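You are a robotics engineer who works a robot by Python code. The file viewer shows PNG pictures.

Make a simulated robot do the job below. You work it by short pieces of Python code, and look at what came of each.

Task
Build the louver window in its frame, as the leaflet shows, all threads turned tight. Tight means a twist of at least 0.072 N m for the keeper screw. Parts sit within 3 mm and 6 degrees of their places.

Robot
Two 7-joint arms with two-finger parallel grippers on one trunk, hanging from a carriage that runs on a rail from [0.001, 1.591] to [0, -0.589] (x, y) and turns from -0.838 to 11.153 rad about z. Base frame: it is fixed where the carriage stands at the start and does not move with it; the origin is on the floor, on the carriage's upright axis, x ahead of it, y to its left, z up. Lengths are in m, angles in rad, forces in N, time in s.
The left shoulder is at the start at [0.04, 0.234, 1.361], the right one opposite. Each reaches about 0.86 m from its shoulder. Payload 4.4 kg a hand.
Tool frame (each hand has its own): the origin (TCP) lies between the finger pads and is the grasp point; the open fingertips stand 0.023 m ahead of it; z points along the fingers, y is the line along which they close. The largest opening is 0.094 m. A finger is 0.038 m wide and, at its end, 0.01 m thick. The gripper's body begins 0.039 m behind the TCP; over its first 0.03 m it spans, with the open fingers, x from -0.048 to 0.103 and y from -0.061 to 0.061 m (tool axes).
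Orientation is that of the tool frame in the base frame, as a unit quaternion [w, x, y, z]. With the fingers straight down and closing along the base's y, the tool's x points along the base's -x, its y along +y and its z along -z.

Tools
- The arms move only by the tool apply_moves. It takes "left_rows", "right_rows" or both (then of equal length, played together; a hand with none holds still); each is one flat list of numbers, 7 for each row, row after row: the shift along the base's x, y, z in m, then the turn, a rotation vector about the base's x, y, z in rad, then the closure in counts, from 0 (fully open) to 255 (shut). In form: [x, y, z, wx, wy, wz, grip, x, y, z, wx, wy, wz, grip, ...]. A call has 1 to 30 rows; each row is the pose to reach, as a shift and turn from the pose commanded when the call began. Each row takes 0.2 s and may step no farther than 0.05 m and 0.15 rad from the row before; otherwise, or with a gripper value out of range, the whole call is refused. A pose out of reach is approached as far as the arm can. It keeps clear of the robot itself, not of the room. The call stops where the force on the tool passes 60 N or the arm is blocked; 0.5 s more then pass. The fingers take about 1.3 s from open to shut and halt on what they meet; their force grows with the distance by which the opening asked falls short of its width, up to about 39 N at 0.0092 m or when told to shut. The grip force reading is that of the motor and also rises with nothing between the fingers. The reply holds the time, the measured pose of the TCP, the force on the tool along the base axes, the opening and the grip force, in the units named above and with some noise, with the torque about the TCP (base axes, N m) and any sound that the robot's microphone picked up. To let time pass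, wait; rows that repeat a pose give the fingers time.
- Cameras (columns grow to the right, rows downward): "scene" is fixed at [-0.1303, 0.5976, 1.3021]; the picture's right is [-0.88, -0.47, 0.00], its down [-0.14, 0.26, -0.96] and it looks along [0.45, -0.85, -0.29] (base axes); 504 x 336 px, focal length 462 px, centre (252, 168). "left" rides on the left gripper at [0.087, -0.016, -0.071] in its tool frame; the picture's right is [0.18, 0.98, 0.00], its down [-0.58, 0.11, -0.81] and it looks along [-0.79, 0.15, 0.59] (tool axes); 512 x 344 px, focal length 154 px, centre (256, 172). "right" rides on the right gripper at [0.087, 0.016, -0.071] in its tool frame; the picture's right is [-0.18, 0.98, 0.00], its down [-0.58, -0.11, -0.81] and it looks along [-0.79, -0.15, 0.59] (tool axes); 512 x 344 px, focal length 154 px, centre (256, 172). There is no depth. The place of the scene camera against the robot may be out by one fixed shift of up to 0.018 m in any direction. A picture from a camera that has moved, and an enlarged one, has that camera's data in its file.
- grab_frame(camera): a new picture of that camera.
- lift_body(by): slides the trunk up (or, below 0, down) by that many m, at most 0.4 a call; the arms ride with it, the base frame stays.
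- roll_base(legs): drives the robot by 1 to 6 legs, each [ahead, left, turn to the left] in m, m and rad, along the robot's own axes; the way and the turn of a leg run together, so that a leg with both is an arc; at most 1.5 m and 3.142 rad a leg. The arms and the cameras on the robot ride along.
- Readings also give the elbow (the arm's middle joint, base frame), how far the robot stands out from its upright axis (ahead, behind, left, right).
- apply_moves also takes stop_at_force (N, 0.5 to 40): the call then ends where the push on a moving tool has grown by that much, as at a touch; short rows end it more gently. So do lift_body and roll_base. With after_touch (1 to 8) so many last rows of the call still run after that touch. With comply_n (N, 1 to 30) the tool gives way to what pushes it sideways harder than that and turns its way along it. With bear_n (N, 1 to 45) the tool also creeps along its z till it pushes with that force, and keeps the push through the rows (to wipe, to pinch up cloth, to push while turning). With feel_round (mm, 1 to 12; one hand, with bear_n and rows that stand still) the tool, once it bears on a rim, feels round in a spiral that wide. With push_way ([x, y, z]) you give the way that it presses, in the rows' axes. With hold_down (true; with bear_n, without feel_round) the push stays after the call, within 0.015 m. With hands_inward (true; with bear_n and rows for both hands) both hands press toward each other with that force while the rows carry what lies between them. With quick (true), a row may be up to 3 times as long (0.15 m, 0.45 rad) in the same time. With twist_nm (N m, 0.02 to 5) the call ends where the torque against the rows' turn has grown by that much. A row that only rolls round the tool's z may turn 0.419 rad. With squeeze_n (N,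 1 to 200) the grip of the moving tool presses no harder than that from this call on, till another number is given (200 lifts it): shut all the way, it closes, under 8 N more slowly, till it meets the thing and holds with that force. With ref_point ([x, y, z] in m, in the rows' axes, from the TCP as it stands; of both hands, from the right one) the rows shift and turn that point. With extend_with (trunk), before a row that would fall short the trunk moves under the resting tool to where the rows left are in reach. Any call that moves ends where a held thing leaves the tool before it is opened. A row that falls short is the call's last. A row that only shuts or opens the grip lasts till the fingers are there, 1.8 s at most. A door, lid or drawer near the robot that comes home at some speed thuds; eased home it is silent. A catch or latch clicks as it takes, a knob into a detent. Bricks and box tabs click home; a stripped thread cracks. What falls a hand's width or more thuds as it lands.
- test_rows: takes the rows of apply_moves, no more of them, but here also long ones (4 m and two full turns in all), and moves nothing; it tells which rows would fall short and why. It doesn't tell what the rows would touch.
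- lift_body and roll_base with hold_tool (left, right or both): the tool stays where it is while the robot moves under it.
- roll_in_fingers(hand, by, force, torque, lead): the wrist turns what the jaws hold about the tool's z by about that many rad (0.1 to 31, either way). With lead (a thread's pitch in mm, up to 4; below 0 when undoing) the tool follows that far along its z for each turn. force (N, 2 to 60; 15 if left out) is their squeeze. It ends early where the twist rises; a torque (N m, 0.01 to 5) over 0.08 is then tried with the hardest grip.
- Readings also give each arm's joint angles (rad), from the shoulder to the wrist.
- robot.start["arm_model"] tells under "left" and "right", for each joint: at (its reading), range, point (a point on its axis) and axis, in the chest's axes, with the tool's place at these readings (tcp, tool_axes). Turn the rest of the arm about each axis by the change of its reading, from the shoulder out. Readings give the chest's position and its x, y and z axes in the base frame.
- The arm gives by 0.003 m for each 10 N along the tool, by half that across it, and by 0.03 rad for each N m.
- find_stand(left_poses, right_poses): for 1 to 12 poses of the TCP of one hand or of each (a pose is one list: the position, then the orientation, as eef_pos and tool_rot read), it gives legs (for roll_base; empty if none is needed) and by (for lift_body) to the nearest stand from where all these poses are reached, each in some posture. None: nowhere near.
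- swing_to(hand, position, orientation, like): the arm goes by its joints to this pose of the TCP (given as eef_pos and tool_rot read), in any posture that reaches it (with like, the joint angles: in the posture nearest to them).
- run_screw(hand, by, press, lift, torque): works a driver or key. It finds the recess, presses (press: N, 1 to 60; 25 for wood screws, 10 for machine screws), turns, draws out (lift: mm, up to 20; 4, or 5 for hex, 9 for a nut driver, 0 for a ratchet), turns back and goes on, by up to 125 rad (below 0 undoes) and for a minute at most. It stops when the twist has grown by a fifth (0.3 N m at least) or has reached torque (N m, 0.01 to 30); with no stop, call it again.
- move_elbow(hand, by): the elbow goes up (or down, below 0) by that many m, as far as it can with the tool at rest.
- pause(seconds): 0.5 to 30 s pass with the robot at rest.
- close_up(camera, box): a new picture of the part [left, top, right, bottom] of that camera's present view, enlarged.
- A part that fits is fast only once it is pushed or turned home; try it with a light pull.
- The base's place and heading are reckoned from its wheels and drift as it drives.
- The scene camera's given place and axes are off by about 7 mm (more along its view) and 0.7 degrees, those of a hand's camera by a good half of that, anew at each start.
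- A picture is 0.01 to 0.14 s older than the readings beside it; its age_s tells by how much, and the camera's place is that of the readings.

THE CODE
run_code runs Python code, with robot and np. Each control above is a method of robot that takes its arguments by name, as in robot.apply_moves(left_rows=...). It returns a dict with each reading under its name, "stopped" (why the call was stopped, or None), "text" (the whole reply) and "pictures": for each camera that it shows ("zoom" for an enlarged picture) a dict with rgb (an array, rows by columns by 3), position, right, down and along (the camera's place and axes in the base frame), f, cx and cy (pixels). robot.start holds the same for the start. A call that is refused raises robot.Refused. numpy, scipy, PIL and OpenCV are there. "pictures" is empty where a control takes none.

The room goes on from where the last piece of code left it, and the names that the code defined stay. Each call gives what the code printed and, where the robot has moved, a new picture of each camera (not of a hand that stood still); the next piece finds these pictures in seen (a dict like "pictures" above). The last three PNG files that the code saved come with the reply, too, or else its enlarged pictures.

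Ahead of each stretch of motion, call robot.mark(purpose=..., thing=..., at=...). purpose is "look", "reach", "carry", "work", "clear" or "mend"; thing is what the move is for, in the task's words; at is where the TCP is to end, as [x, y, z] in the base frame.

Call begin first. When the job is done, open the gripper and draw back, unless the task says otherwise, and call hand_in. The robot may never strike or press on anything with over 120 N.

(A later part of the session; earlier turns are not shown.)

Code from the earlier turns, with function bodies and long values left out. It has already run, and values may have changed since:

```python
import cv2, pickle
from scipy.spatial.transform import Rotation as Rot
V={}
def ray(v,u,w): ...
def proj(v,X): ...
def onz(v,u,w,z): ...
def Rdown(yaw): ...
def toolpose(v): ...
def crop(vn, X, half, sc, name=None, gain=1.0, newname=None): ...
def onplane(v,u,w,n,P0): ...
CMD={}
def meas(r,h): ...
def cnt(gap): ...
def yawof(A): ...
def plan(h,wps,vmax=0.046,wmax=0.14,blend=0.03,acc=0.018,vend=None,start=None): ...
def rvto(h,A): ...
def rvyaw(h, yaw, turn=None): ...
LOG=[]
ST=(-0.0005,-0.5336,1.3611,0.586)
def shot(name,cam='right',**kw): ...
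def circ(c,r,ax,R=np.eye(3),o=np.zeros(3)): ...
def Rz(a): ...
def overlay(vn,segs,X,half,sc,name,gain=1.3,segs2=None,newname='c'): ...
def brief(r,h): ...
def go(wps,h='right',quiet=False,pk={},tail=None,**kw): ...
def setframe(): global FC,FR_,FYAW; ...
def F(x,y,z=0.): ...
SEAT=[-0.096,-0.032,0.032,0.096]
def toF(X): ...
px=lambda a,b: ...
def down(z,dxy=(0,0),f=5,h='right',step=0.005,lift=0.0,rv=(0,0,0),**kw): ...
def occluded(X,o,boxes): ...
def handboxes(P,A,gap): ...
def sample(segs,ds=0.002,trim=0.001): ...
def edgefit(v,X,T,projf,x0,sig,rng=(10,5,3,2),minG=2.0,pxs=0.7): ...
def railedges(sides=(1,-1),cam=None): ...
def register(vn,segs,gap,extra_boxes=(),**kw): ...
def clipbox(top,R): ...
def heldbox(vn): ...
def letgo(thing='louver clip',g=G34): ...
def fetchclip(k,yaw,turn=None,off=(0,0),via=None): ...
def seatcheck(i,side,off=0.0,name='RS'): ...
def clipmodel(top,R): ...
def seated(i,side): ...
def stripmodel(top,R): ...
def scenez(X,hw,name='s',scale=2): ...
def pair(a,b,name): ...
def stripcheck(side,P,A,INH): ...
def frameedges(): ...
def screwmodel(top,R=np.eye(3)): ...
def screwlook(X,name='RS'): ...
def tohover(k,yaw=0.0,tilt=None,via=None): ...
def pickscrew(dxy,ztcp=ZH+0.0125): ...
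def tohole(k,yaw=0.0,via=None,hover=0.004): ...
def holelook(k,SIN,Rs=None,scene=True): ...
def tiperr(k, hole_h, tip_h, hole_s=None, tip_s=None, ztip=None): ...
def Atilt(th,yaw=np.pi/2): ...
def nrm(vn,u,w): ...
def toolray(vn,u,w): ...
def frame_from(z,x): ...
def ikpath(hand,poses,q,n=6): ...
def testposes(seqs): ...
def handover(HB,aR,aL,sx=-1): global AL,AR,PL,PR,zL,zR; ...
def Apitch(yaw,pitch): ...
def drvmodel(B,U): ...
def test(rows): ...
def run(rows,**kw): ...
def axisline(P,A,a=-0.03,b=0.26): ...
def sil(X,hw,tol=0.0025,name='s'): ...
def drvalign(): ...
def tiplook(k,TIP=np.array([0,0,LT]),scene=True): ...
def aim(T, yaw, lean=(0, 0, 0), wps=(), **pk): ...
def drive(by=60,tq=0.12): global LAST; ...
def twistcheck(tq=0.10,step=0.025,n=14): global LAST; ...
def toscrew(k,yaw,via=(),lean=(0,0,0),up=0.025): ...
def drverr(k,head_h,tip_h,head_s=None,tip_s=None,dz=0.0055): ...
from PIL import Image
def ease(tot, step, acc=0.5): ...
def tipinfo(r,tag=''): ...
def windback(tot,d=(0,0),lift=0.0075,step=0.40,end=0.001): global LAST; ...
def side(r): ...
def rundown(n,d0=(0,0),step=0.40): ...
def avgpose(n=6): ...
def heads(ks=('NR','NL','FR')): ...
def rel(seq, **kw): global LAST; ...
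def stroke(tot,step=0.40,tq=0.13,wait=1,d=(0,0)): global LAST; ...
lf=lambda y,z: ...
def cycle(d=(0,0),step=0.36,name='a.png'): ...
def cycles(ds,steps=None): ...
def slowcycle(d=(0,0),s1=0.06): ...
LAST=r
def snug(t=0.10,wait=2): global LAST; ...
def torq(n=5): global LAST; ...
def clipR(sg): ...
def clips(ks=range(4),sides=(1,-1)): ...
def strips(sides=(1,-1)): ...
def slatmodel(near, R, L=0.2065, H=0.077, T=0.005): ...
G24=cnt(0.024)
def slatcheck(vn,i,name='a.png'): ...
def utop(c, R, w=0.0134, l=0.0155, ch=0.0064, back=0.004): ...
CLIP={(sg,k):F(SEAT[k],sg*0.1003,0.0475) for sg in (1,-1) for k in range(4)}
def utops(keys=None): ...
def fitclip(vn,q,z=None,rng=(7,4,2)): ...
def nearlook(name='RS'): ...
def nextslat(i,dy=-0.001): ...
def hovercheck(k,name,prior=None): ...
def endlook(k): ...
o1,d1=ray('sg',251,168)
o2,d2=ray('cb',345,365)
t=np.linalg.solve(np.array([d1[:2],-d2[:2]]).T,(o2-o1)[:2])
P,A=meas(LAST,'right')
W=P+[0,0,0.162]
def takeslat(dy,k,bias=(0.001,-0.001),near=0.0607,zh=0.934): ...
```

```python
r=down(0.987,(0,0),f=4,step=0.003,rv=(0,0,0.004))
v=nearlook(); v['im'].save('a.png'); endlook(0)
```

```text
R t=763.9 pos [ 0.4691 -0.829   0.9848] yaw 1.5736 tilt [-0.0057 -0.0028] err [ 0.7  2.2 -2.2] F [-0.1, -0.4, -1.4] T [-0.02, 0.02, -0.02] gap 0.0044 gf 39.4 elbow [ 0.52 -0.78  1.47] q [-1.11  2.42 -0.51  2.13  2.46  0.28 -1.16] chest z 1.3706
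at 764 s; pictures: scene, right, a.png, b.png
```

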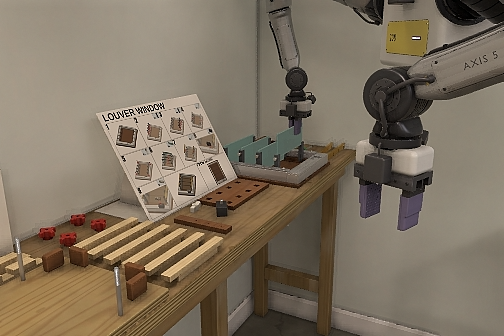

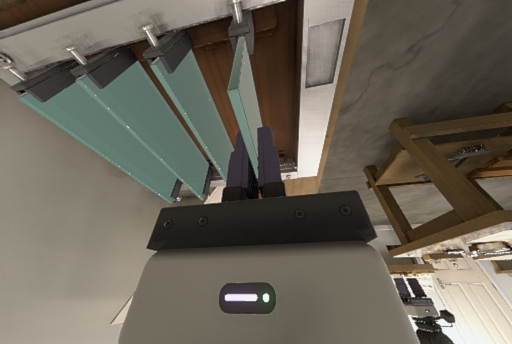

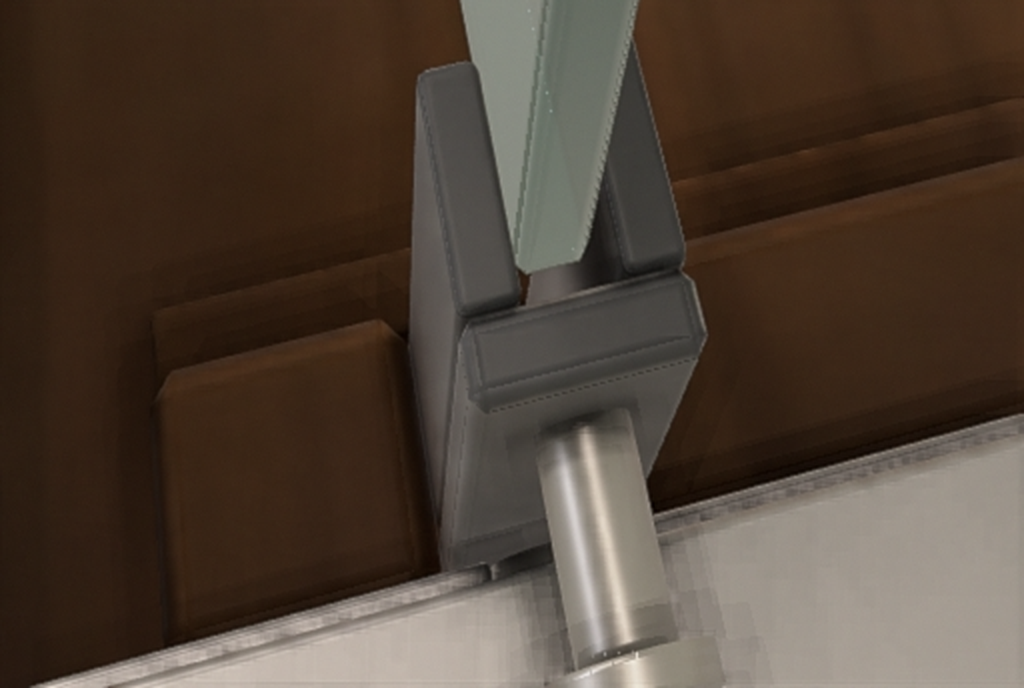

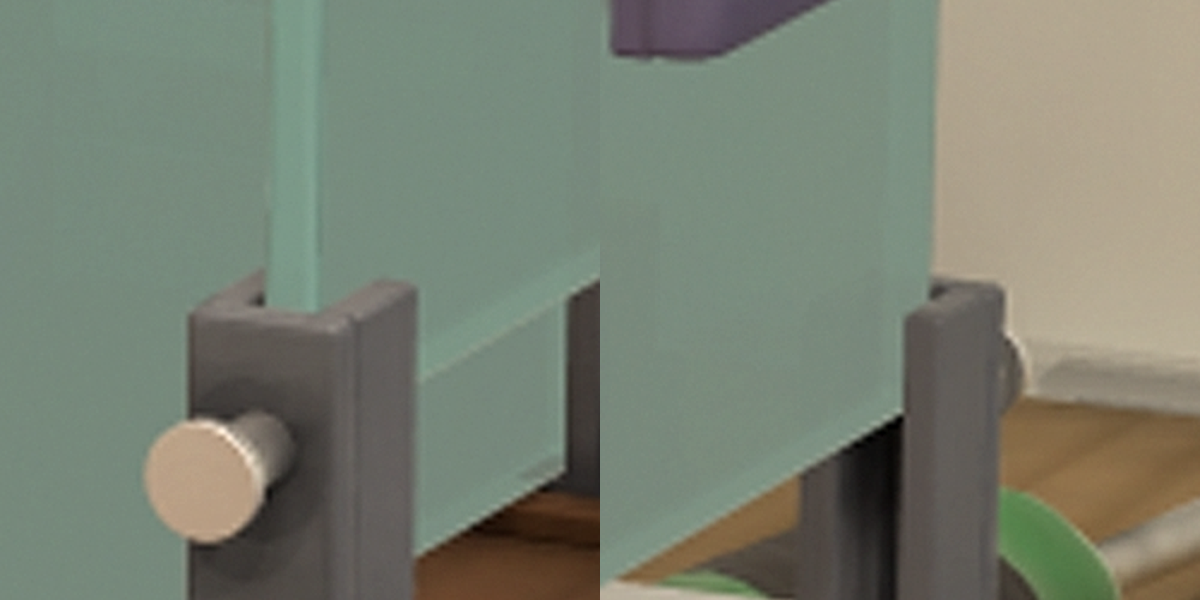

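```python
r=down(0.919,(0,-0.001),f=6,step=0.005,rv=(0,0,-0.002))
scenez(F(-0.05,0,0.02),45,'sg',2); V['sg']['im'].save('b.png')
v=shot('R31'); v['im'].resize((1536,774)).save('a.png')
```

```text
right hand would fall short: row 9, 10, 11, 12, 13, 14, 15 (row 9: joint 1, 5 at its end (1 is at the shoulder); short by 0.005 m and 0.0 rad; another posture of the arm reaches the last pose; with extend_with the robot looks for a place from which the rows are in reach)
Traceback (most recent call last):
  File "code190", line 1, in <module>
    r=down(0.919,(0,-0.001),f=6,step=0.005,rv=(0,0,-0.002))
  File "code31", line 34, in down
    return run({h:np.array(rows)},stop_at_force=f,**kw)
  File "code97", line 14, in run
    if not test(rows): raise RuntimeError('rows fall short; nothing moved')
                       ^^^^^^^^^^^^^^^^^^^^^^^^^^^^^^^^^^^^^^^^^^^^^^^^^^^^
RuntimeError: rows fall short; nothing moved
at 764 s; pictures: scene
```

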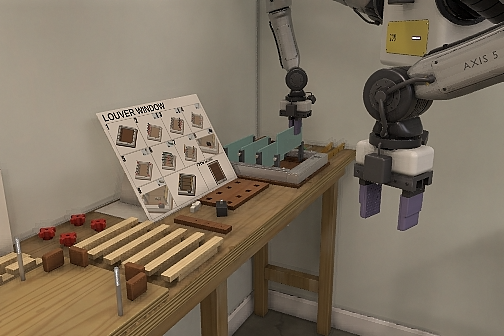

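```python
def trunk(by,**kw):
    global LAST,ST
    z0=LAST['chest position'][2]
    r=robot.lift_body(by=by,**kw); LAST=r; LOG.append(r)
    d=by if not r['stopped'] else r['chest position'][2]-z0
    for h in CMD: CMD[h]=(CMD[h][0]+[0,0,d],CMD[h][1])
    ST=(ST[0],ST[1],ST[2]+d,ST[3]); brief(r,'right'); return r
r=trunk(-0.04,stop_at_force=6)
if not r['stopped']:
    r=down(0.919,(0,-0.001),f=6,step=0.005,rv=(0,0,-0.002))
scenez(F(-0.05,0,0.02),45,'sg',2); V['sg']['im'].save('b.png')
v=shot('R31'); v['im'].resize((1536,774)).save('a.png')
```

```text
R t=767.1 pos [ 0.4673 -0.8291  0.9461] yaw 1.5736 tilt [-0.0028 -0.0028] err [-1.1  2.1 -0.9] F [-0.8, 2.3, -0.9] T [0.08, 0.05, 0.01] gap 0.0044 gf 39.6 elbow [ 0.52 -0.78  1.43] q [-1.12  2.42 -0.5   2.12  2.45  0.28 -1.16] chest z 1.3333
R t=768.5 pos [ 0.4691 -0.83    0.9377] yaw 1.5736 tilt [ 0.0028 -0.0057] err [0.7 2.2 0. ] F [-0.6, 1.8, -1.1] T [0.23, 0.04, -0.03] gap 0.0044 gf 39.2 elbow [ 0.52 -0.78  1.42] q [-1.14  2.4  -0.48  2.1   2.44  0.28 -1.15] chest z 1.3333
   > stopped in row 5 (right hand): the force on the tool changed by as much as was asked; the commanded pose now lies on the row's line, as far along as the tool got
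R31 tool [ 0.4673 -0.8297  0.9377] yaw 1.5728 tilt [ 0.0028 -0.0059] err [-1.   2.6  0. ]
at 769 s; pictures: scene, right, left, b.png, a.png
```

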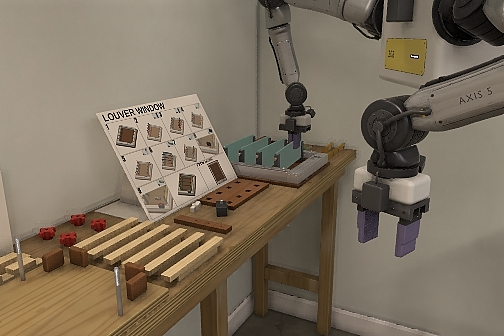

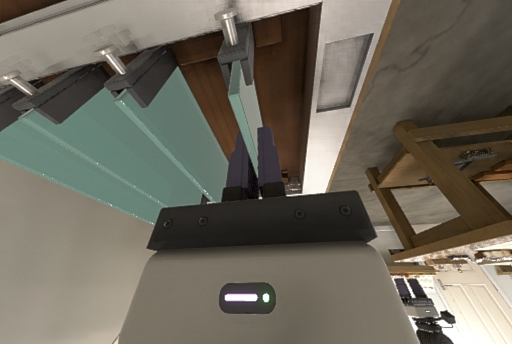

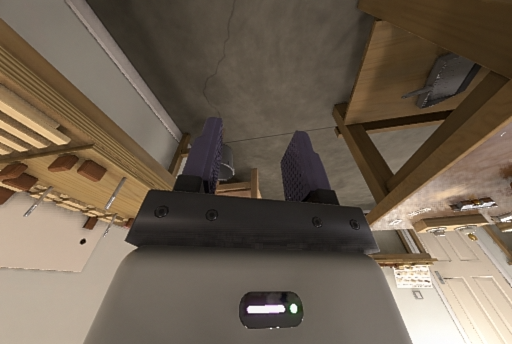

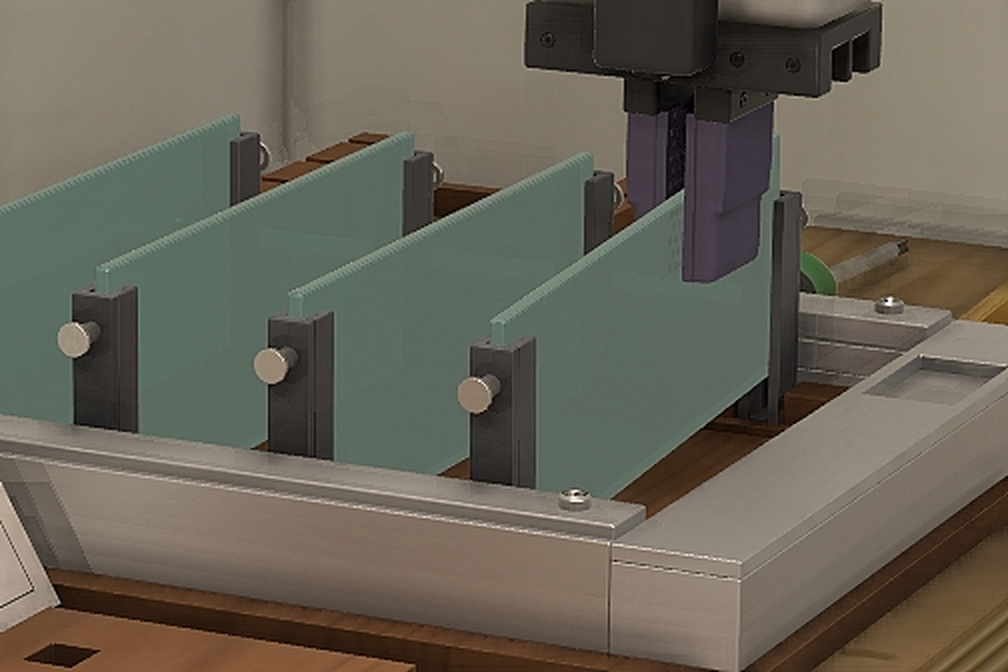

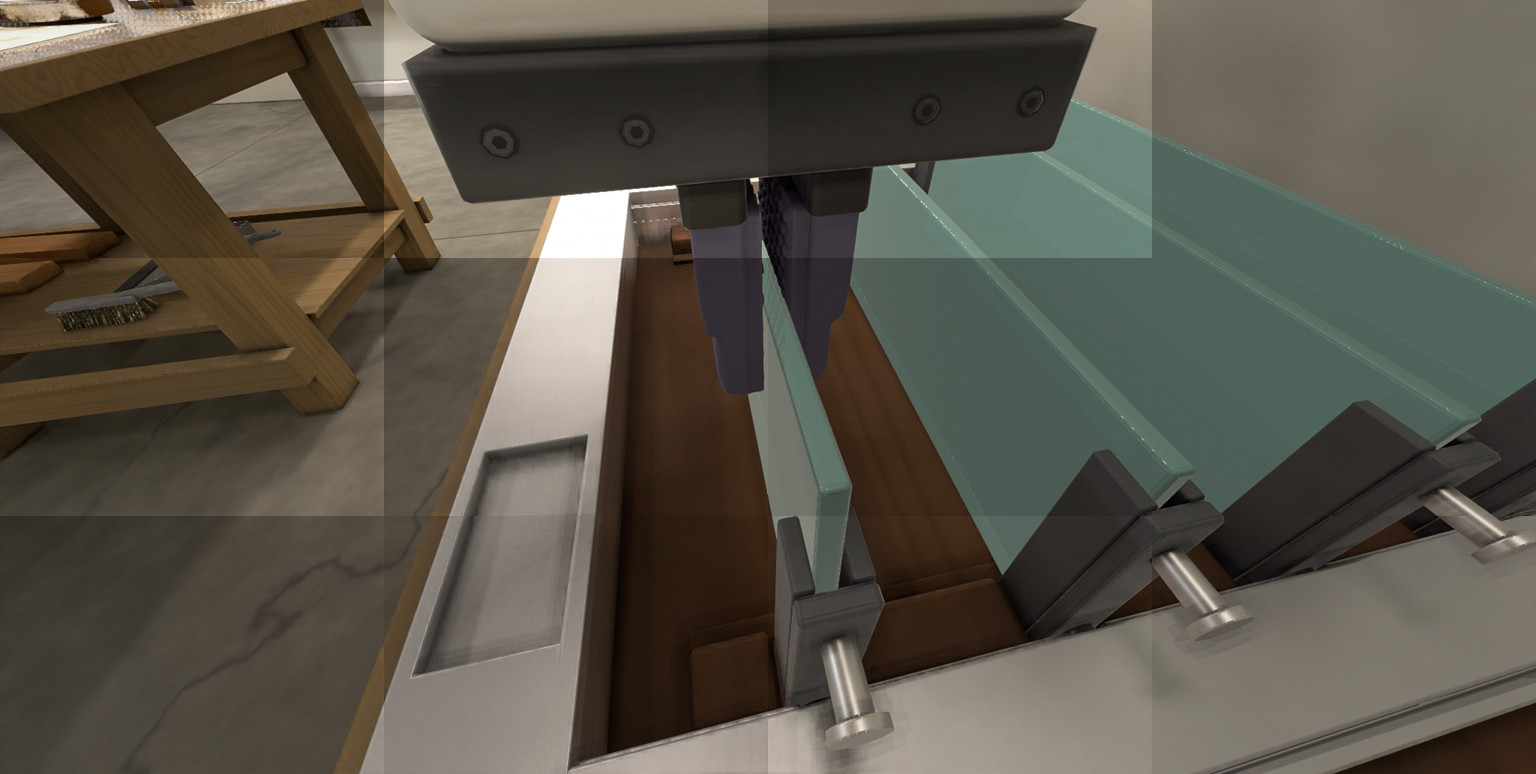

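```python
rows=[[0,-0.0018*s,-0.0095*s,0.055*s,0,0,255] for s in np.linspace(0,1,6)[1:]]
r=run({'right':np.array(rows)},stop_at_force=6)
scenez(F(-0.05,0,0.02),45,'sg',2); V['sg']['im'].save('b.png')
```

```text
R t=770.0 pos [ 0.4666 -0.832   0.9284] yaw 1.5696 tilt [ 0.0623 -0.0057] err [-1.8  2.   0.2] F [-0.4, 0.2, 1.4] T [0.34, 0.01, 0.03] gap 0.0044 gf 39.2 elbow [ 0.51 -0.82  1.41] q [-1.12  2.31 -0.46  2.08  2.38  0.26 -1.16] chest z 1.3333
at 770 s; pictures: scene, right, b.png
```

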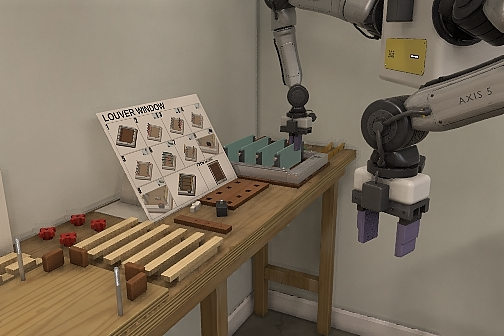

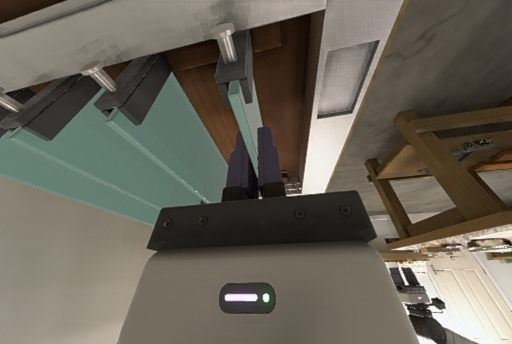

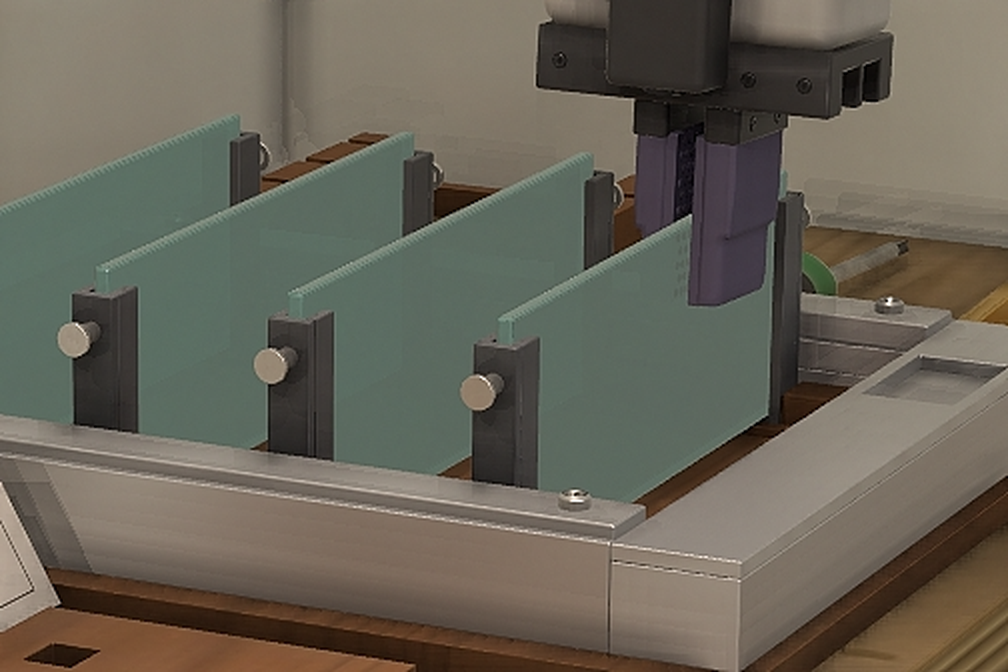

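```python
r=letgo('glass slat',G24); brief(r,'right')
for n in ['f1','f2','f3','f4','c1','c2','c3','R1x','L1x','R9','R10','R14','R17','R22']:
    v=V[n]; print(n,v['im'].size,np.round(v['pos'],3),np.round(v['along'],2))
lf=lambda y,z: np.array([0.5839+0.6*(z-0.8465),y,z])
def leaf(vn,y0,y1,z0,z1,ppm=5000):
    v=V[vn]; zs=z1-(np.arange(int((z1-z0)*1.166*ppm))+0.5)/ppm/1.166; ys=y1-(np.arange(int((y1-y0)*ppm))+0.5)/ppm
    Y,Z=np.meshgrid(ys,zs); uv=proj(v,np.stack([0.5839+0.6*(Z-0.8465),Y,Z],-1)).astype(np.float32)-0.5
    return Image.fromarray(cv2.remap(np.asarray(v['im']),uv[...,0],uv[...,1],cv2.INTER_CUBIC))
leaf('L1x',-0.64,-0.25,0.845,1.11,3500).save('a.png')
```

```text
R t=770.8 pos [ 0.4669 -0.8315  0.9284] yaw 1.5709 tilt [ 0.0537 -0.0028] err [-1.5  2.5  0.2] F [0.0, -0.3, 0.0] T [-0.03, 0.01, 0.03] gap 0.0245 gf 0.2 elbow [ 0.51 -0.81  1.41] q [-1.13  2.32 -0.46  2.08  2.39  0.26 -1.16] chest z 1.3333
   > left_mean force: [0.06, 0.0, 0.32]
   > right_mean force: [-0.15, -0.42, 1.0]
f1 (1024, 688) [ 0.348 -0.699  1.187] [ 0.74  0.32 -0.59]
f2 (1024, 688) [ 0.348 -0.699  1.187] [ 0.74  0.32 -0.59]
f3 (1024, 688) [ 0.369 -0.351  1.173] [ 0.58  0.56 -0.59]
f4 (1024, 688) [ 0.369 -0.351  1.173] [ 0.58  0.56 -0.59]
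c1 (600, 800) [ 0.444 -0.384  0.981] [ 0.23  0.77 -0.6 ]
c2 (990, 900) [-0.113  0.594  1.295] [ 0.45 -0.85 -0.28]
c3 (880, 1160) [ 0.371 -0.349  1.171] [ 0.58  0.56 -0.59]
R1x (3584, 1376) [ 0.345 -0.702  1.189] [ 0.74  0.31 -0.59]
L1x (2560, 1376) [ 0.37  -0.349  1.172] [ 0.58  0.56 -0.6 ]
R9 (2048, 1032) [ 0.452 -0.975  1.024] [ 0.15  0.79 -0.59]
R10 (2048, 1032) [ 0.452 -0.98   0.992] [ 0.15  0.79 -0.59]
R14 (2048, 1032) [ 0.348 -0.893  0.982] [ 0.79 -0.15 -0.6 ]
R17 (2048, 1032) [ 0.505 -1.069  0.982] [ 0.15  0.82 -0.55]
R22 (2048, 1032) [ 0.505 -1.068  0.96 ] [ 0.15  0.82 -0.55]
at 771 s; pictures: scene, right, a.png
```

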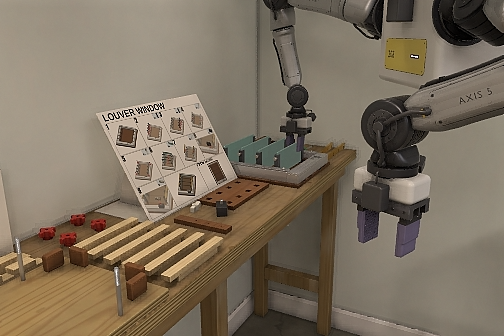

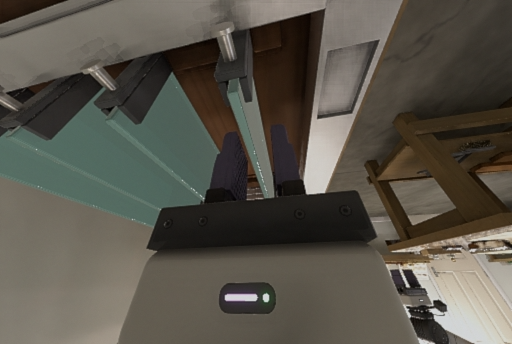

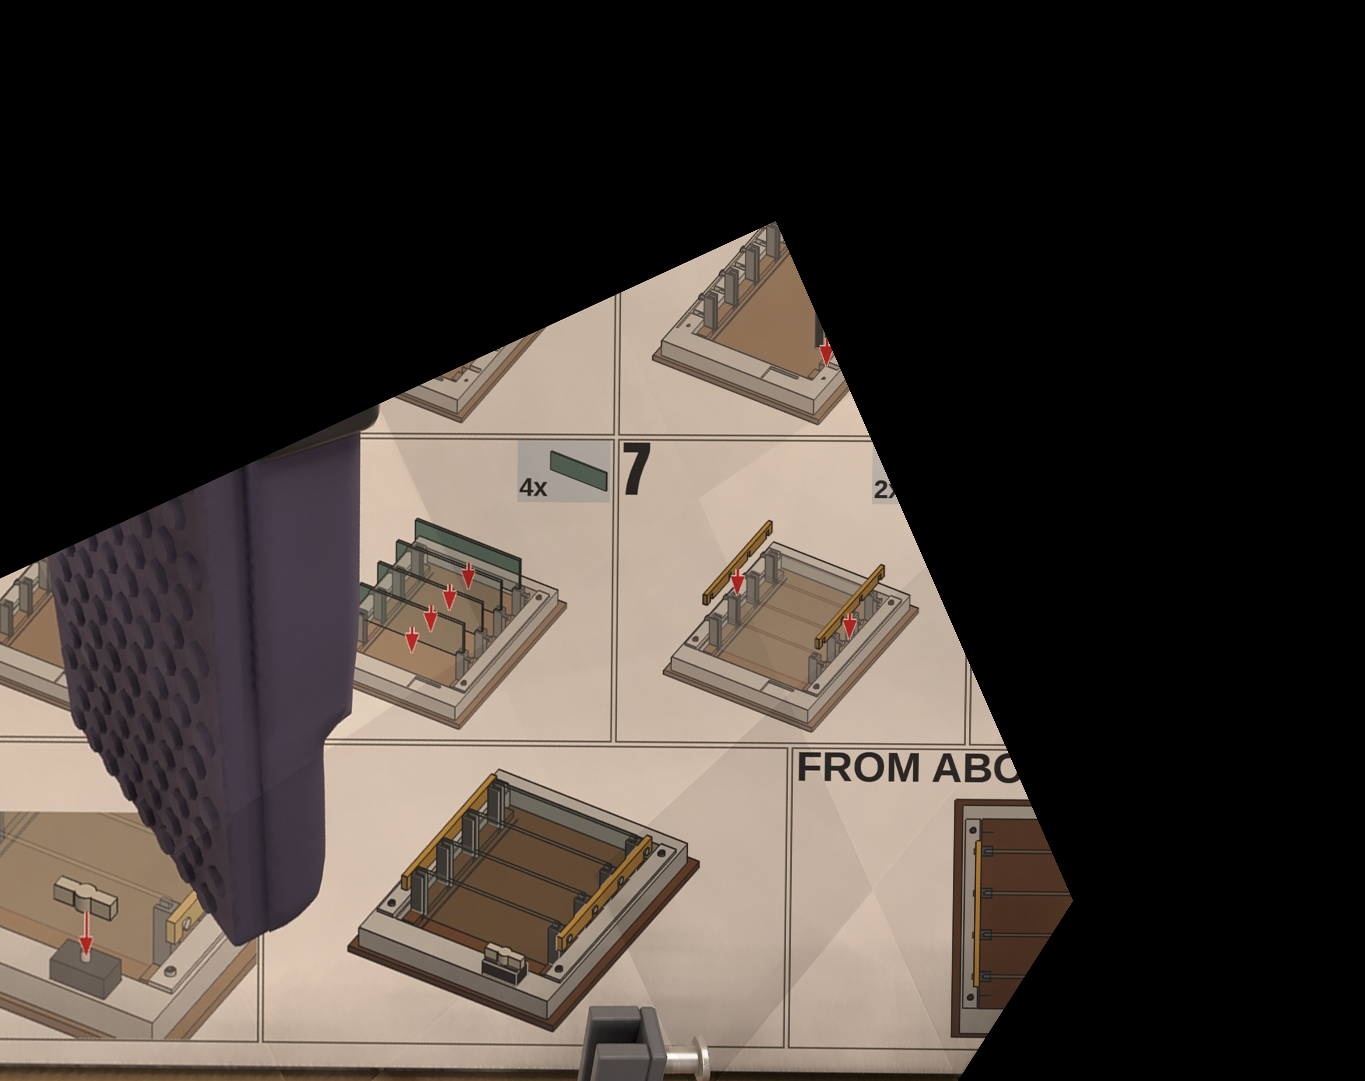

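```python
crop('R22',(390,750),(390,290),1.6,'a.png',1.5,'ca')
v=scenez(np.array([0.43,-1.09,0.855]),20,'cb',2.4); Image.fromarray(np.clip(np.asarray(v['im'])*1.4,0,255).astype('uint8')).save('b.png')
scenez(F(-0.05,0,0.02),45,'sg',2); V['sg']['im'].save('c.png')
```

```text
at 771 s; pictures: a.png, b.png, c.png
```

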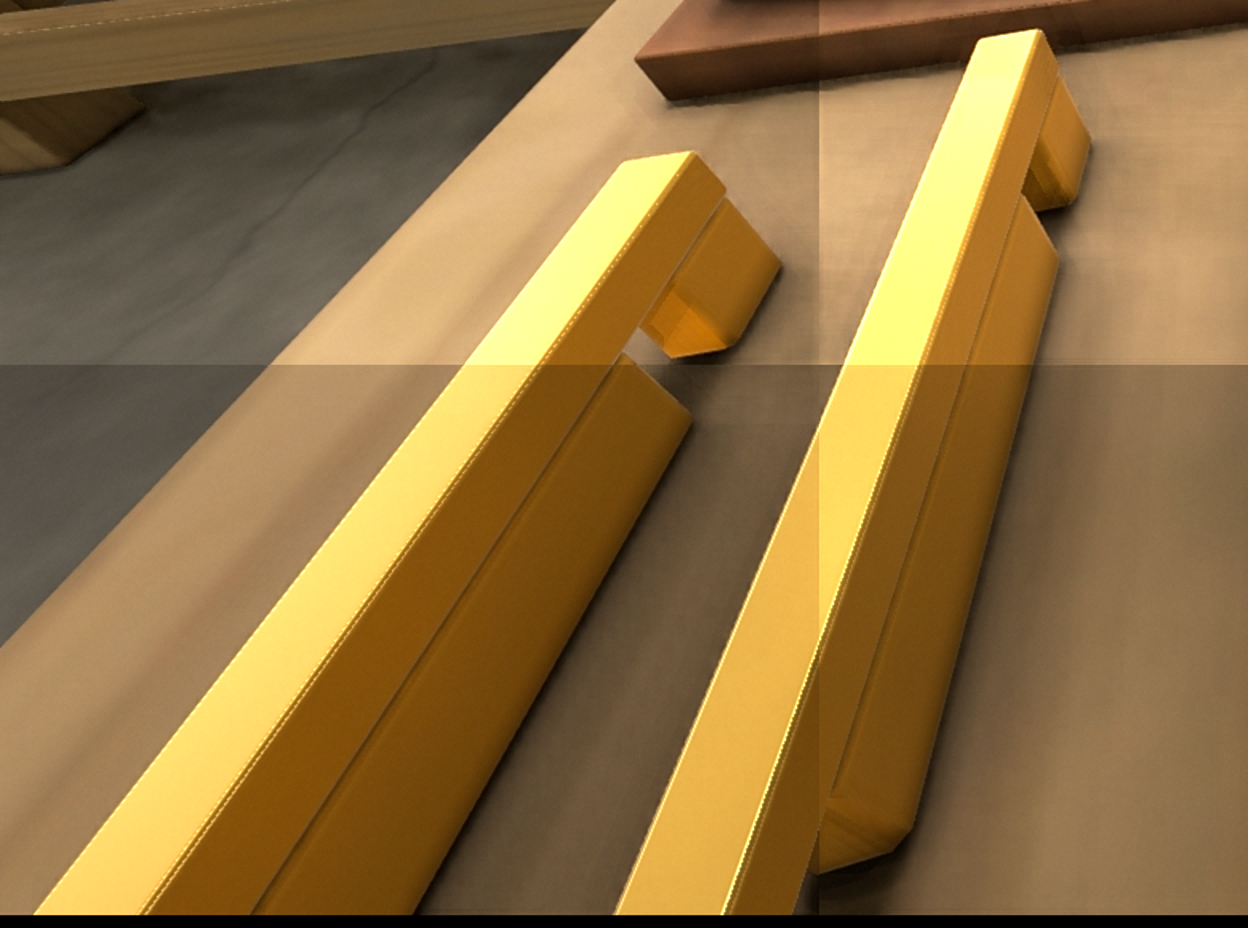

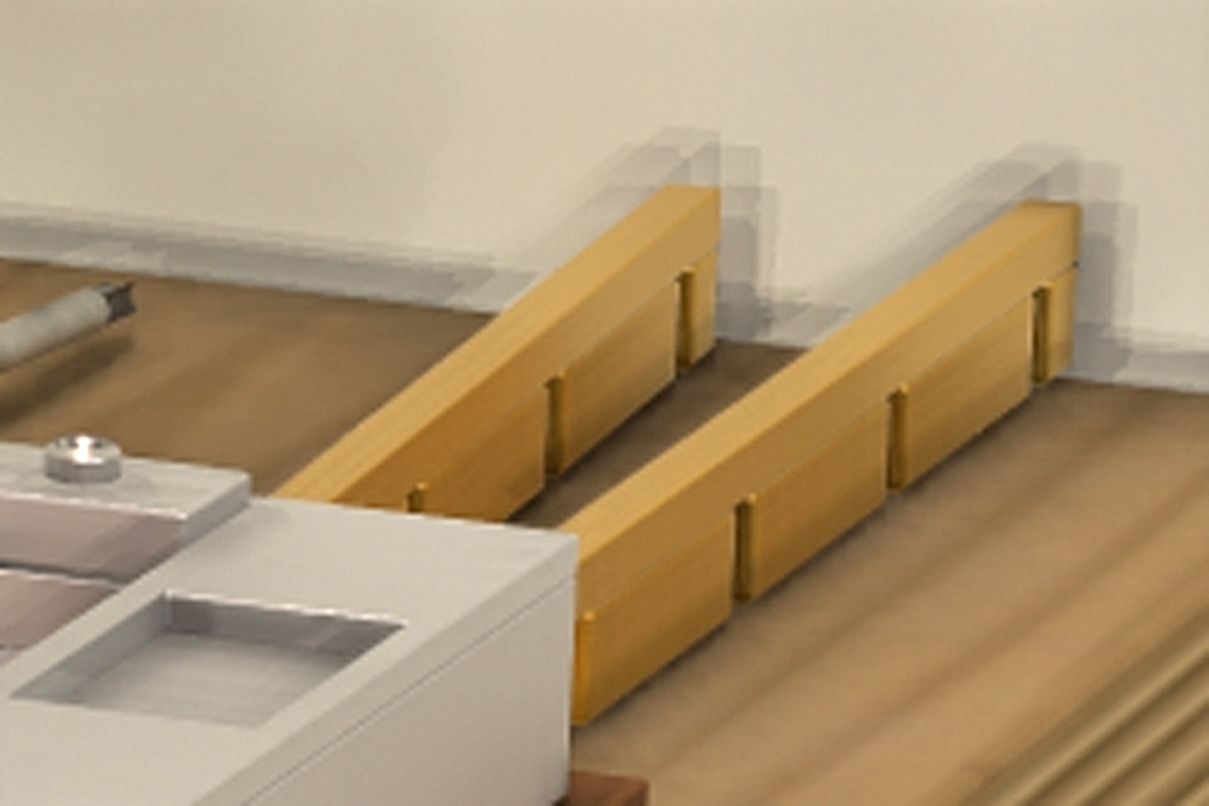

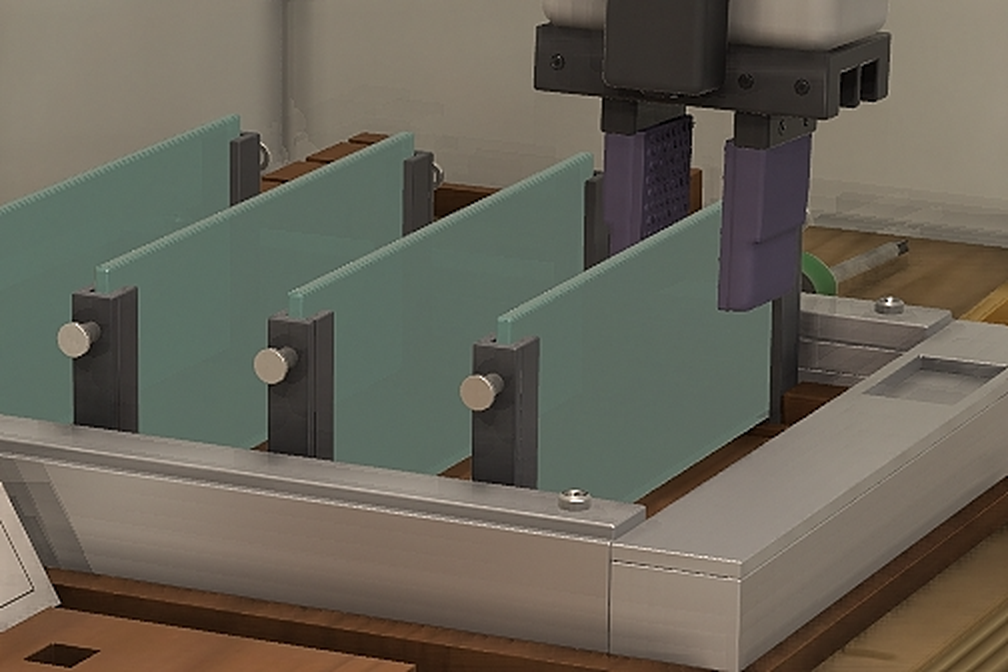

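```python
zb=0.8405
# bar A (outer in the picture, nearer the bench edge) and bar B, +x faces seen from R22
Ab=[onz('ca',*p,zb) for p in [(782,266),(730,347),(691,418),(415,914)]]; Bb=[onz('ca',*p,zb) for p in [(1091,145),(1074,203),(1058,258),(912,831)]]
print('A bottom edge',np.round(Ab,4)); print('B bottom edge',np.round(Bb,4))
for nm,b,pts in (('A',Ab,[(694,151),(725,193),(145,914),(250,914),(622,352)]),('B',Bb,[(1040,29),(1058,72),(725,914),(1021,192),(830,795)])):
    d=b[-1]-b[0]; d/=np.linalg.norm(d); n=np.array([-d[1],d[0],0]); print(nm,'dir',d,np.arctan2(-d[1],-d[0]))
    for p in pts: print('  ',p,onplane('ca',*p,n,b[0]))
print('thick A',onz('ca',694,151,0.861),onz('ca',622,162,0.861),onz('ca',145,914,0.861),onz('ca',35,914,0.861))
print('thick B',onz('ca',1040,29,0.861),onz('ca',977,39,0.861),onz('ca',725,914,0.861),onz('ca',614,914,0.861))
print('scene A',[onz('cb',*p,zb).round(4) for p in [(1074,372),(1040,386),(897,490),(742,602),(583,722)]])
print('scene B',[onz('cb',*p,zb).round(4) for p in [(715,345),(686,371),(554,477)]])
```

```text
A bottom edge [[ 0.4068 -0.9738  0.8405]
 [ 0.4061 -0.9845  0.8405]
 [ 0.4063 -0.9928  0.8405]
 [ 0.4071 -1.0321  0.8405]]
B bottom edge [[ 0.4416 -0.9614  0.8405]
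 [ 0.4419 -0.9713  0.8405]
 [ 0.4421 -0.9796  0.8405]
 [ 0.4456 -1.0345  0.8405]]
A dir [ 0.0058 -1.      0.    ] 1.5766405560614414
   (694, 151) [ 0.4068 -0.9729  0.8627]
   (725, 193) [ 0.4068 -0.9733  0.8552]
   (145, 914) [ 0.4072 -1.0354  0.8626]
   (250, 914) [ 0.4071 -1.0343  0.8551]
   (622, 352) [ 0.4069 -0.993   0.855 ]
B dir [ 0.0549 -0.9985  0.    ] 1.6256799573945915
   (1040, 29) [ 0.4415 -0.96    0.8629]
   (1058, 72) [ 0.4416 -0.9607  0.8552]
   (725, 914) [ 0.4461 -1.0428  0.863 ]
   (1021, 192) [ 0.4426 -0.9801  0.855 ]
   (830, 795) [ 0.4457 -1.0352  0.855 ]
thick A [ 0.4051 -0.9713  0.861 ] [ 0.3975 -0.9714  0.861 ] [ 0.4055 -1.0349  0.861 ] [ 0.398  -1.0334  0.861 ]
thick B [ 0.4403 -0.9579  0.861 ] [ 0.4324 -0.9582  0.861 ] [ 0.4448 -1.0423  0.861 ] [ 0.4374 -1.0409  0.861 ]
scene A [array([ 0.3977, -1.1912,  0.8405]), array([ 0.3995, -1.1816,  0.8405]), array([ 0.3996, -1.1188,  0.8405]), array([ 0.3998, -1.0551,  0.8405]), array([ 0.3992, -0.9913,  0.8405])]
scene B [array([ 0.4452, -1.1835,  0.8405]), array([ 0.4441, -1.1677,  0.8405]), array([ 0.4413, -1.1047,  0.8405])]
at 771 s; pictures: none, as the robot has not moved
```

```python
BARS={'B':(np.array([0.4439,-1.0718]),-1.516),'A':(np.array([0.4037,-1.0845]),-1.565)}
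def barmodel(c,R,L=0.222,H=0.022,T=0.0076,sw=0.0083,sd=0.0145):
    # c: middle of the lower edge; R: x along the bar, z up
    o=np.array(c,float); segs=[]
    for sy in (-T/2,T/2):
        pts=[(-L/2,H),(-L/2,0)]
        for s in SEAT: pts+=[(s-sw/2,0),(s-sw/2,sd),(s+sw/2,sd),(s+sw/2,0)]
        pts+=[(L/2,0),(L/2,H),(-L/2,H)]
        segs.append(np.array([o+R@np.array([x,sy,z]) for x,z in pts]))
    for x in (-L/2,L/2): segs.append(np.array([o+R@np.array([x,-T/2,H]),o+R@np.array([x,T/2,H])]))
    return segs
G22=cnt(0.022)
c,yw=BARS['B']; P=np.r_[c+[0,-0.0015],0.900]; p=CMD['right'][0]
rv=rvyaw('right',yw,-1)
rows=plan('right',[(p+[0,-0.002,0.058],rv*0.01,None),(np.array([0.452,-0.98,0.985]),rv*0.55,None),(P+[0,0,0.035],rv,G22),(P,None,None)],blend=[0.015,0.05,0.02],vmax=0.045,wmax=0.145,acc=0.012,vend=0.007)
print(len(rows),test({'right':rows}))
P0,A0=CMD['right']
for row in rows[::2]:
    A=Rot.from_rotvec(row[3:6]).as_matrix()@A0; Pq=P0+row[:3]; print(Pq.round(3),'yaw %.2f'%yawof(A),'cam',(Pq+A@[0.12,0.016,-0.06]).round(3))
```

```text
27 True
[ 0.468 -0.834  0.94 ] yaw 1.56 cam [ 0.452 -0.957  0.993]
[ 0.468 -0.842  0.986] yaw 1.46 cam [ 0.439 -0.963  1.04 ]
[ 0.465 -0.867  0.986] yaw 1.18 cam [ 0.403 -0.975  1.04 ]
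[ 0.462 -0.892  0.986] yaw 0.89 cam [ 0.373 -0.978  1.04 ]
[ 0.459 -0.917  0.986] yaw 0.60 cam [ 0.35  -0.974  1.041]
[ 0.456 -0.942  0.985] yaw 0.32 cam [ 0.336 -0.966  1.041]
[ 0.454 -0.966  0.985] yaw 0.03 cam [ 0.332 -0.956  1.042]
[ 0.451 -0.989  0.98 ] yaw -0.26 cam [ 0.338 -0.944  1.038]
[ 0.45  -1.008  0.97 ] yaw -0.54 cam [ 0.354 -0.933  1.029]
[ 0.448 -1.027  0.96 ] yaw -0.83 cam [ 0.378 -0.928  1.019]
[ 0.446 -1.047  0.949] yaw -1.12 cam [ 0.407 -0.932  1.009]
[ 0.445 -1.063  0.94 ] yaw -1.37 cam [ 0.436 -0.943  1.   ]
[ 0.444 -1.073  0.921] yaw -1.52 cam [ 0.453 -0.953  0.981]
[ 0.444 -1.073  0.9  ] yaw -1.52 cam [ 0.453 -0.953  0.96 ]
at 771 s; pictures: scene
```

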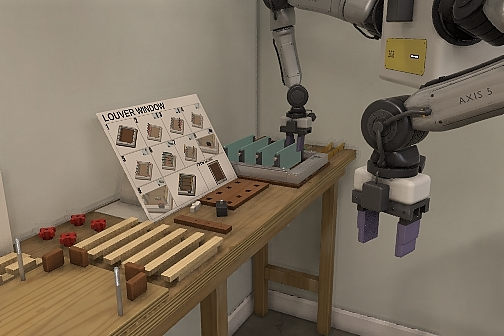

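```python
robot.mark(purpose='reach',thing='link bar',at=[P[0],P[1],0.8695])
r=run({'right':rows})
v=shot('R32'); 
def barsm(): return sum([barmodel(np.r_[c,0.8405],Rz(yw)) for c,yw in BARS.values()],[])
overlay('R32',barsm(),(1150,620),(420,400),1.3,'a.png',1.2,newname='ca')
```

```text
R t=776.5 pos [ 0.4431 -1.0711  0.9001] yaw -1.5086 tilt [ 0.0043 -0.0013] err [-0.8  2.2  0.1] F [-0.3, 0.7, -0.8] T [-0.03, 0.0, 0.01] gap 0.0225 gf 0.0 elbow [ 0.36 -1.02  1.37] q [ 0.14  1.76 -1.59  1.59  2.53 -0.21  1.12] chest z 1.3354
R32 tool [ 0.4423 -1.0722  0.9005] yaw -1.5105 tilt [ 0.0042 -0.    ] err [-1.6  1.1  0.5]
at 777 s; pictures: scene, right, a.png
```

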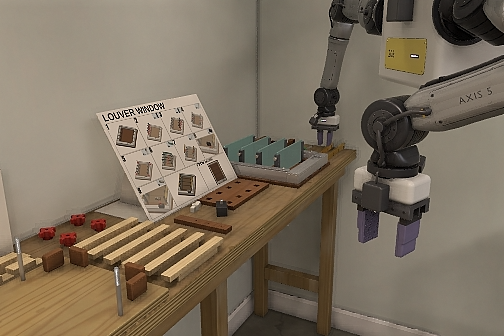

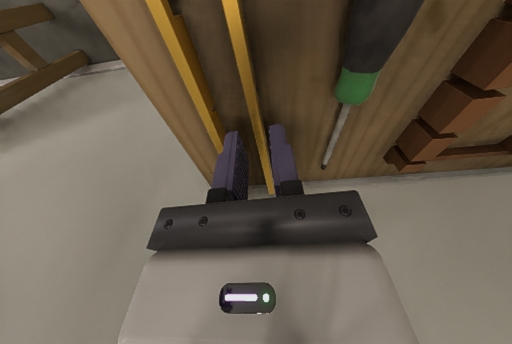

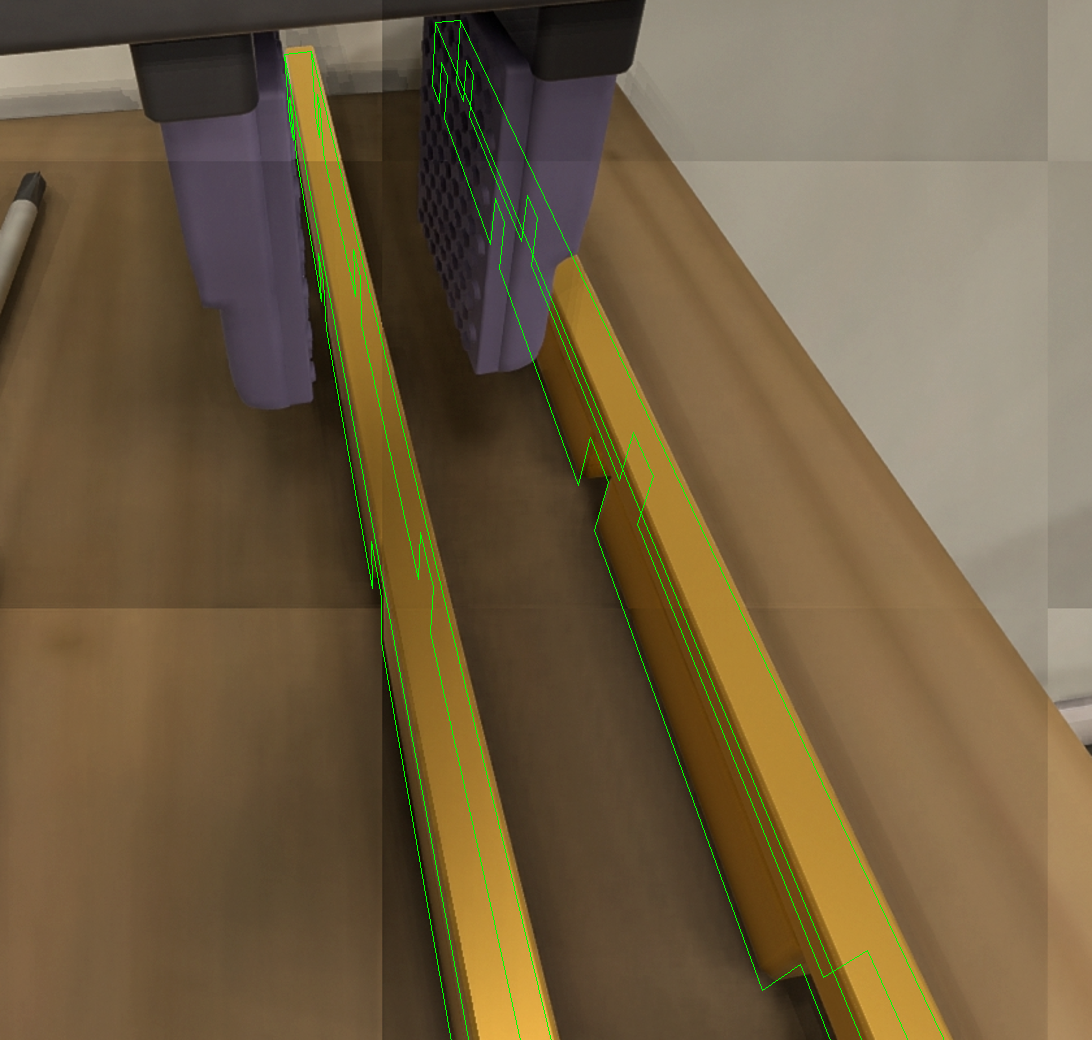

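```python
p=CMD['right'][0]
r=go([(p+[0.001,-0.0005,-0.0305],np.array([0,0,-0.004]),None)],pk=dict(vmax=0.025,acc=0.01,vend=0.005),tail=255,squeeze_n=30)
v=shot('R33')
P,A=toolpose(v); overlay('R33',barmodel(np.r_[P[:2],0.8405],Rz(yawof(A)))+barmodel(np.r_[BARS['A'][0],0.8405],Rz(BARS['A'][1])),(1200,750),(300,280),2,'a.png',1.5,newname='ca')
```

```text
R t=778.8 pos [ 0.4454 -1.072   0.871 ] yaw -1.5184 tilt [0.0056 0.003 ] err [0.5 1.8 1.5] F [1.0, 0.2, -0.1] T [0.15, -0.02, 0.01] gap 0.0074 gf 31.5 elbow [ 0.37 -1.02  1.34] q [ 0.16  1.68 -1.62  1.52  2.56 -0.21  1.1 ] chest z 1.3354
R33 tool [ 0.445  -1.0716  0.8683] yaw -1.5212 tilt [0.0058 0.0002] err [ 0.1  2.2 -1.2]
at 779 s; pictures: scene, right, a.png
```

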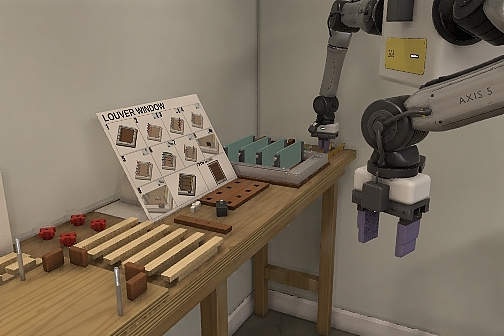

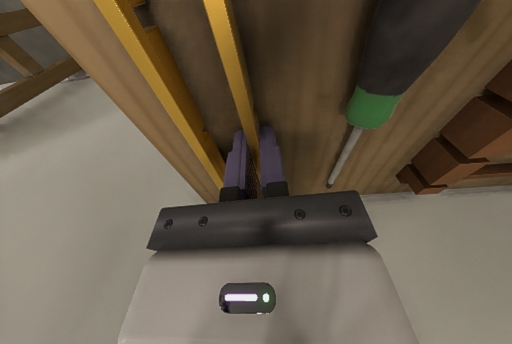

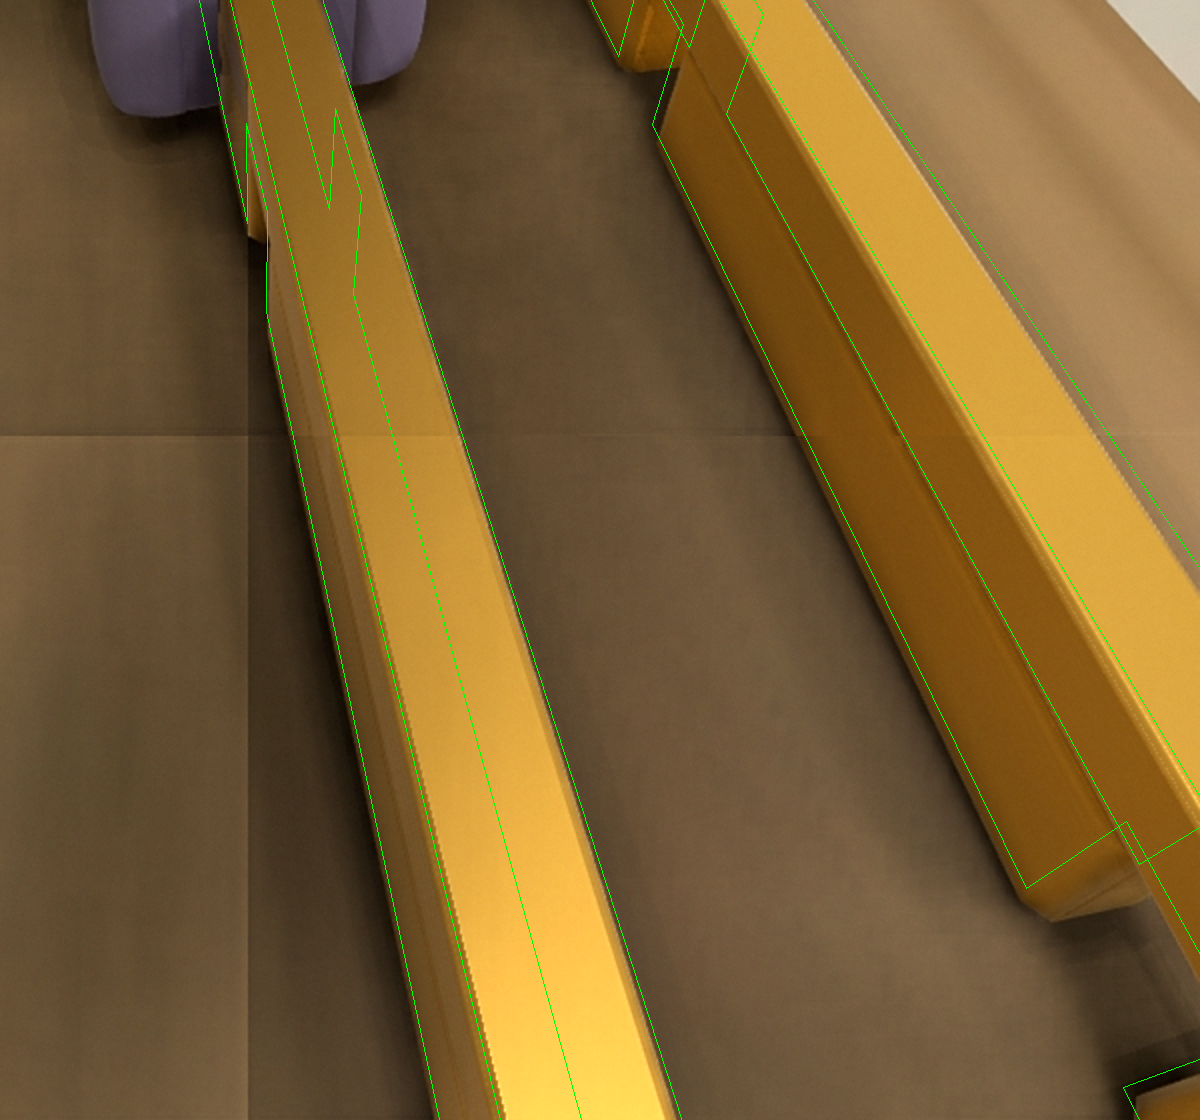

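```python
BARX=0.001; BARZ=0.0285
p=CMD['right'][0]; H=F(0,-0.113)+[BARX+0.001,-0.0018,0]; H[2]=0.9575
robot.mark(purpose='carry',thing='link bar',at=[H[0],H[1],0.931])
rv=rvto('right',Rdown(FYAW))
r=go([(p+[0,0.003,0.03],None,None),(p+[0.01,0.02,0.105],rv*0.12,None),(H+[0,0,0.02],rv,None),(H,None,None)],pk=dict(blend=[0.01,0.04,0.014],vmax=0.04,wmax=0.13,acc=0.01,vend=0.005))
def pinmodel(q,off=(0,0)):
    c=CLIP[q]+np.r_[off,0]; R=clipR(q[0])
    return circ([0.0193,0,-0.0105],0.005,0,R,c)+circ([0.017,0,-0.0105],0.005,0,R,c)+circ([0.0078,0,-0.0105],0.00325,0,R,c)
def heldbar(P,A): return barmodel(P+A@[BARX,0,BARZ],A@np.diag([-1,1,-1.]))
v=shot('R34'); P,A=toolpose(v)
overlay('R34',utops([(-1,0),(-1,1)])+pinmodel((-1,1))+pinmodel((-1,0)),(1030,740),(230,290),2,'a.png',1.5,segs2=heldbar(P,A),newname='ca')
scenez(F(0,-0.11,0.045),42,'sg',2.4); overlay('sg',[],(605,403),(600,300),1,'b.png',1.3)
```

```text
R t=782.7 pos [ 0.5651 -0.9007  0.9567] yaw -0.0020 tilt [-0.    -0.002] err [-0.5  2.4 -0.8] F [0.0, 0.5, -0.7] T [0.03, -0.02, 0.04] gap 0.0073 gf 31.8 elbow [ 0.39 -1.    1.37] q [-0.05  1.74 -0.84  1.76  1.6  -0.67  0.69] chest z 1.3353
R34 tool [ 0.5646 -0.9004  0.956 ] yaw -0.0030 tilt [-0.0032  0.002 ] err [-1.   2.7 -1.5]
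at 783 s; pictures: scene, right, a.png, b.png
```

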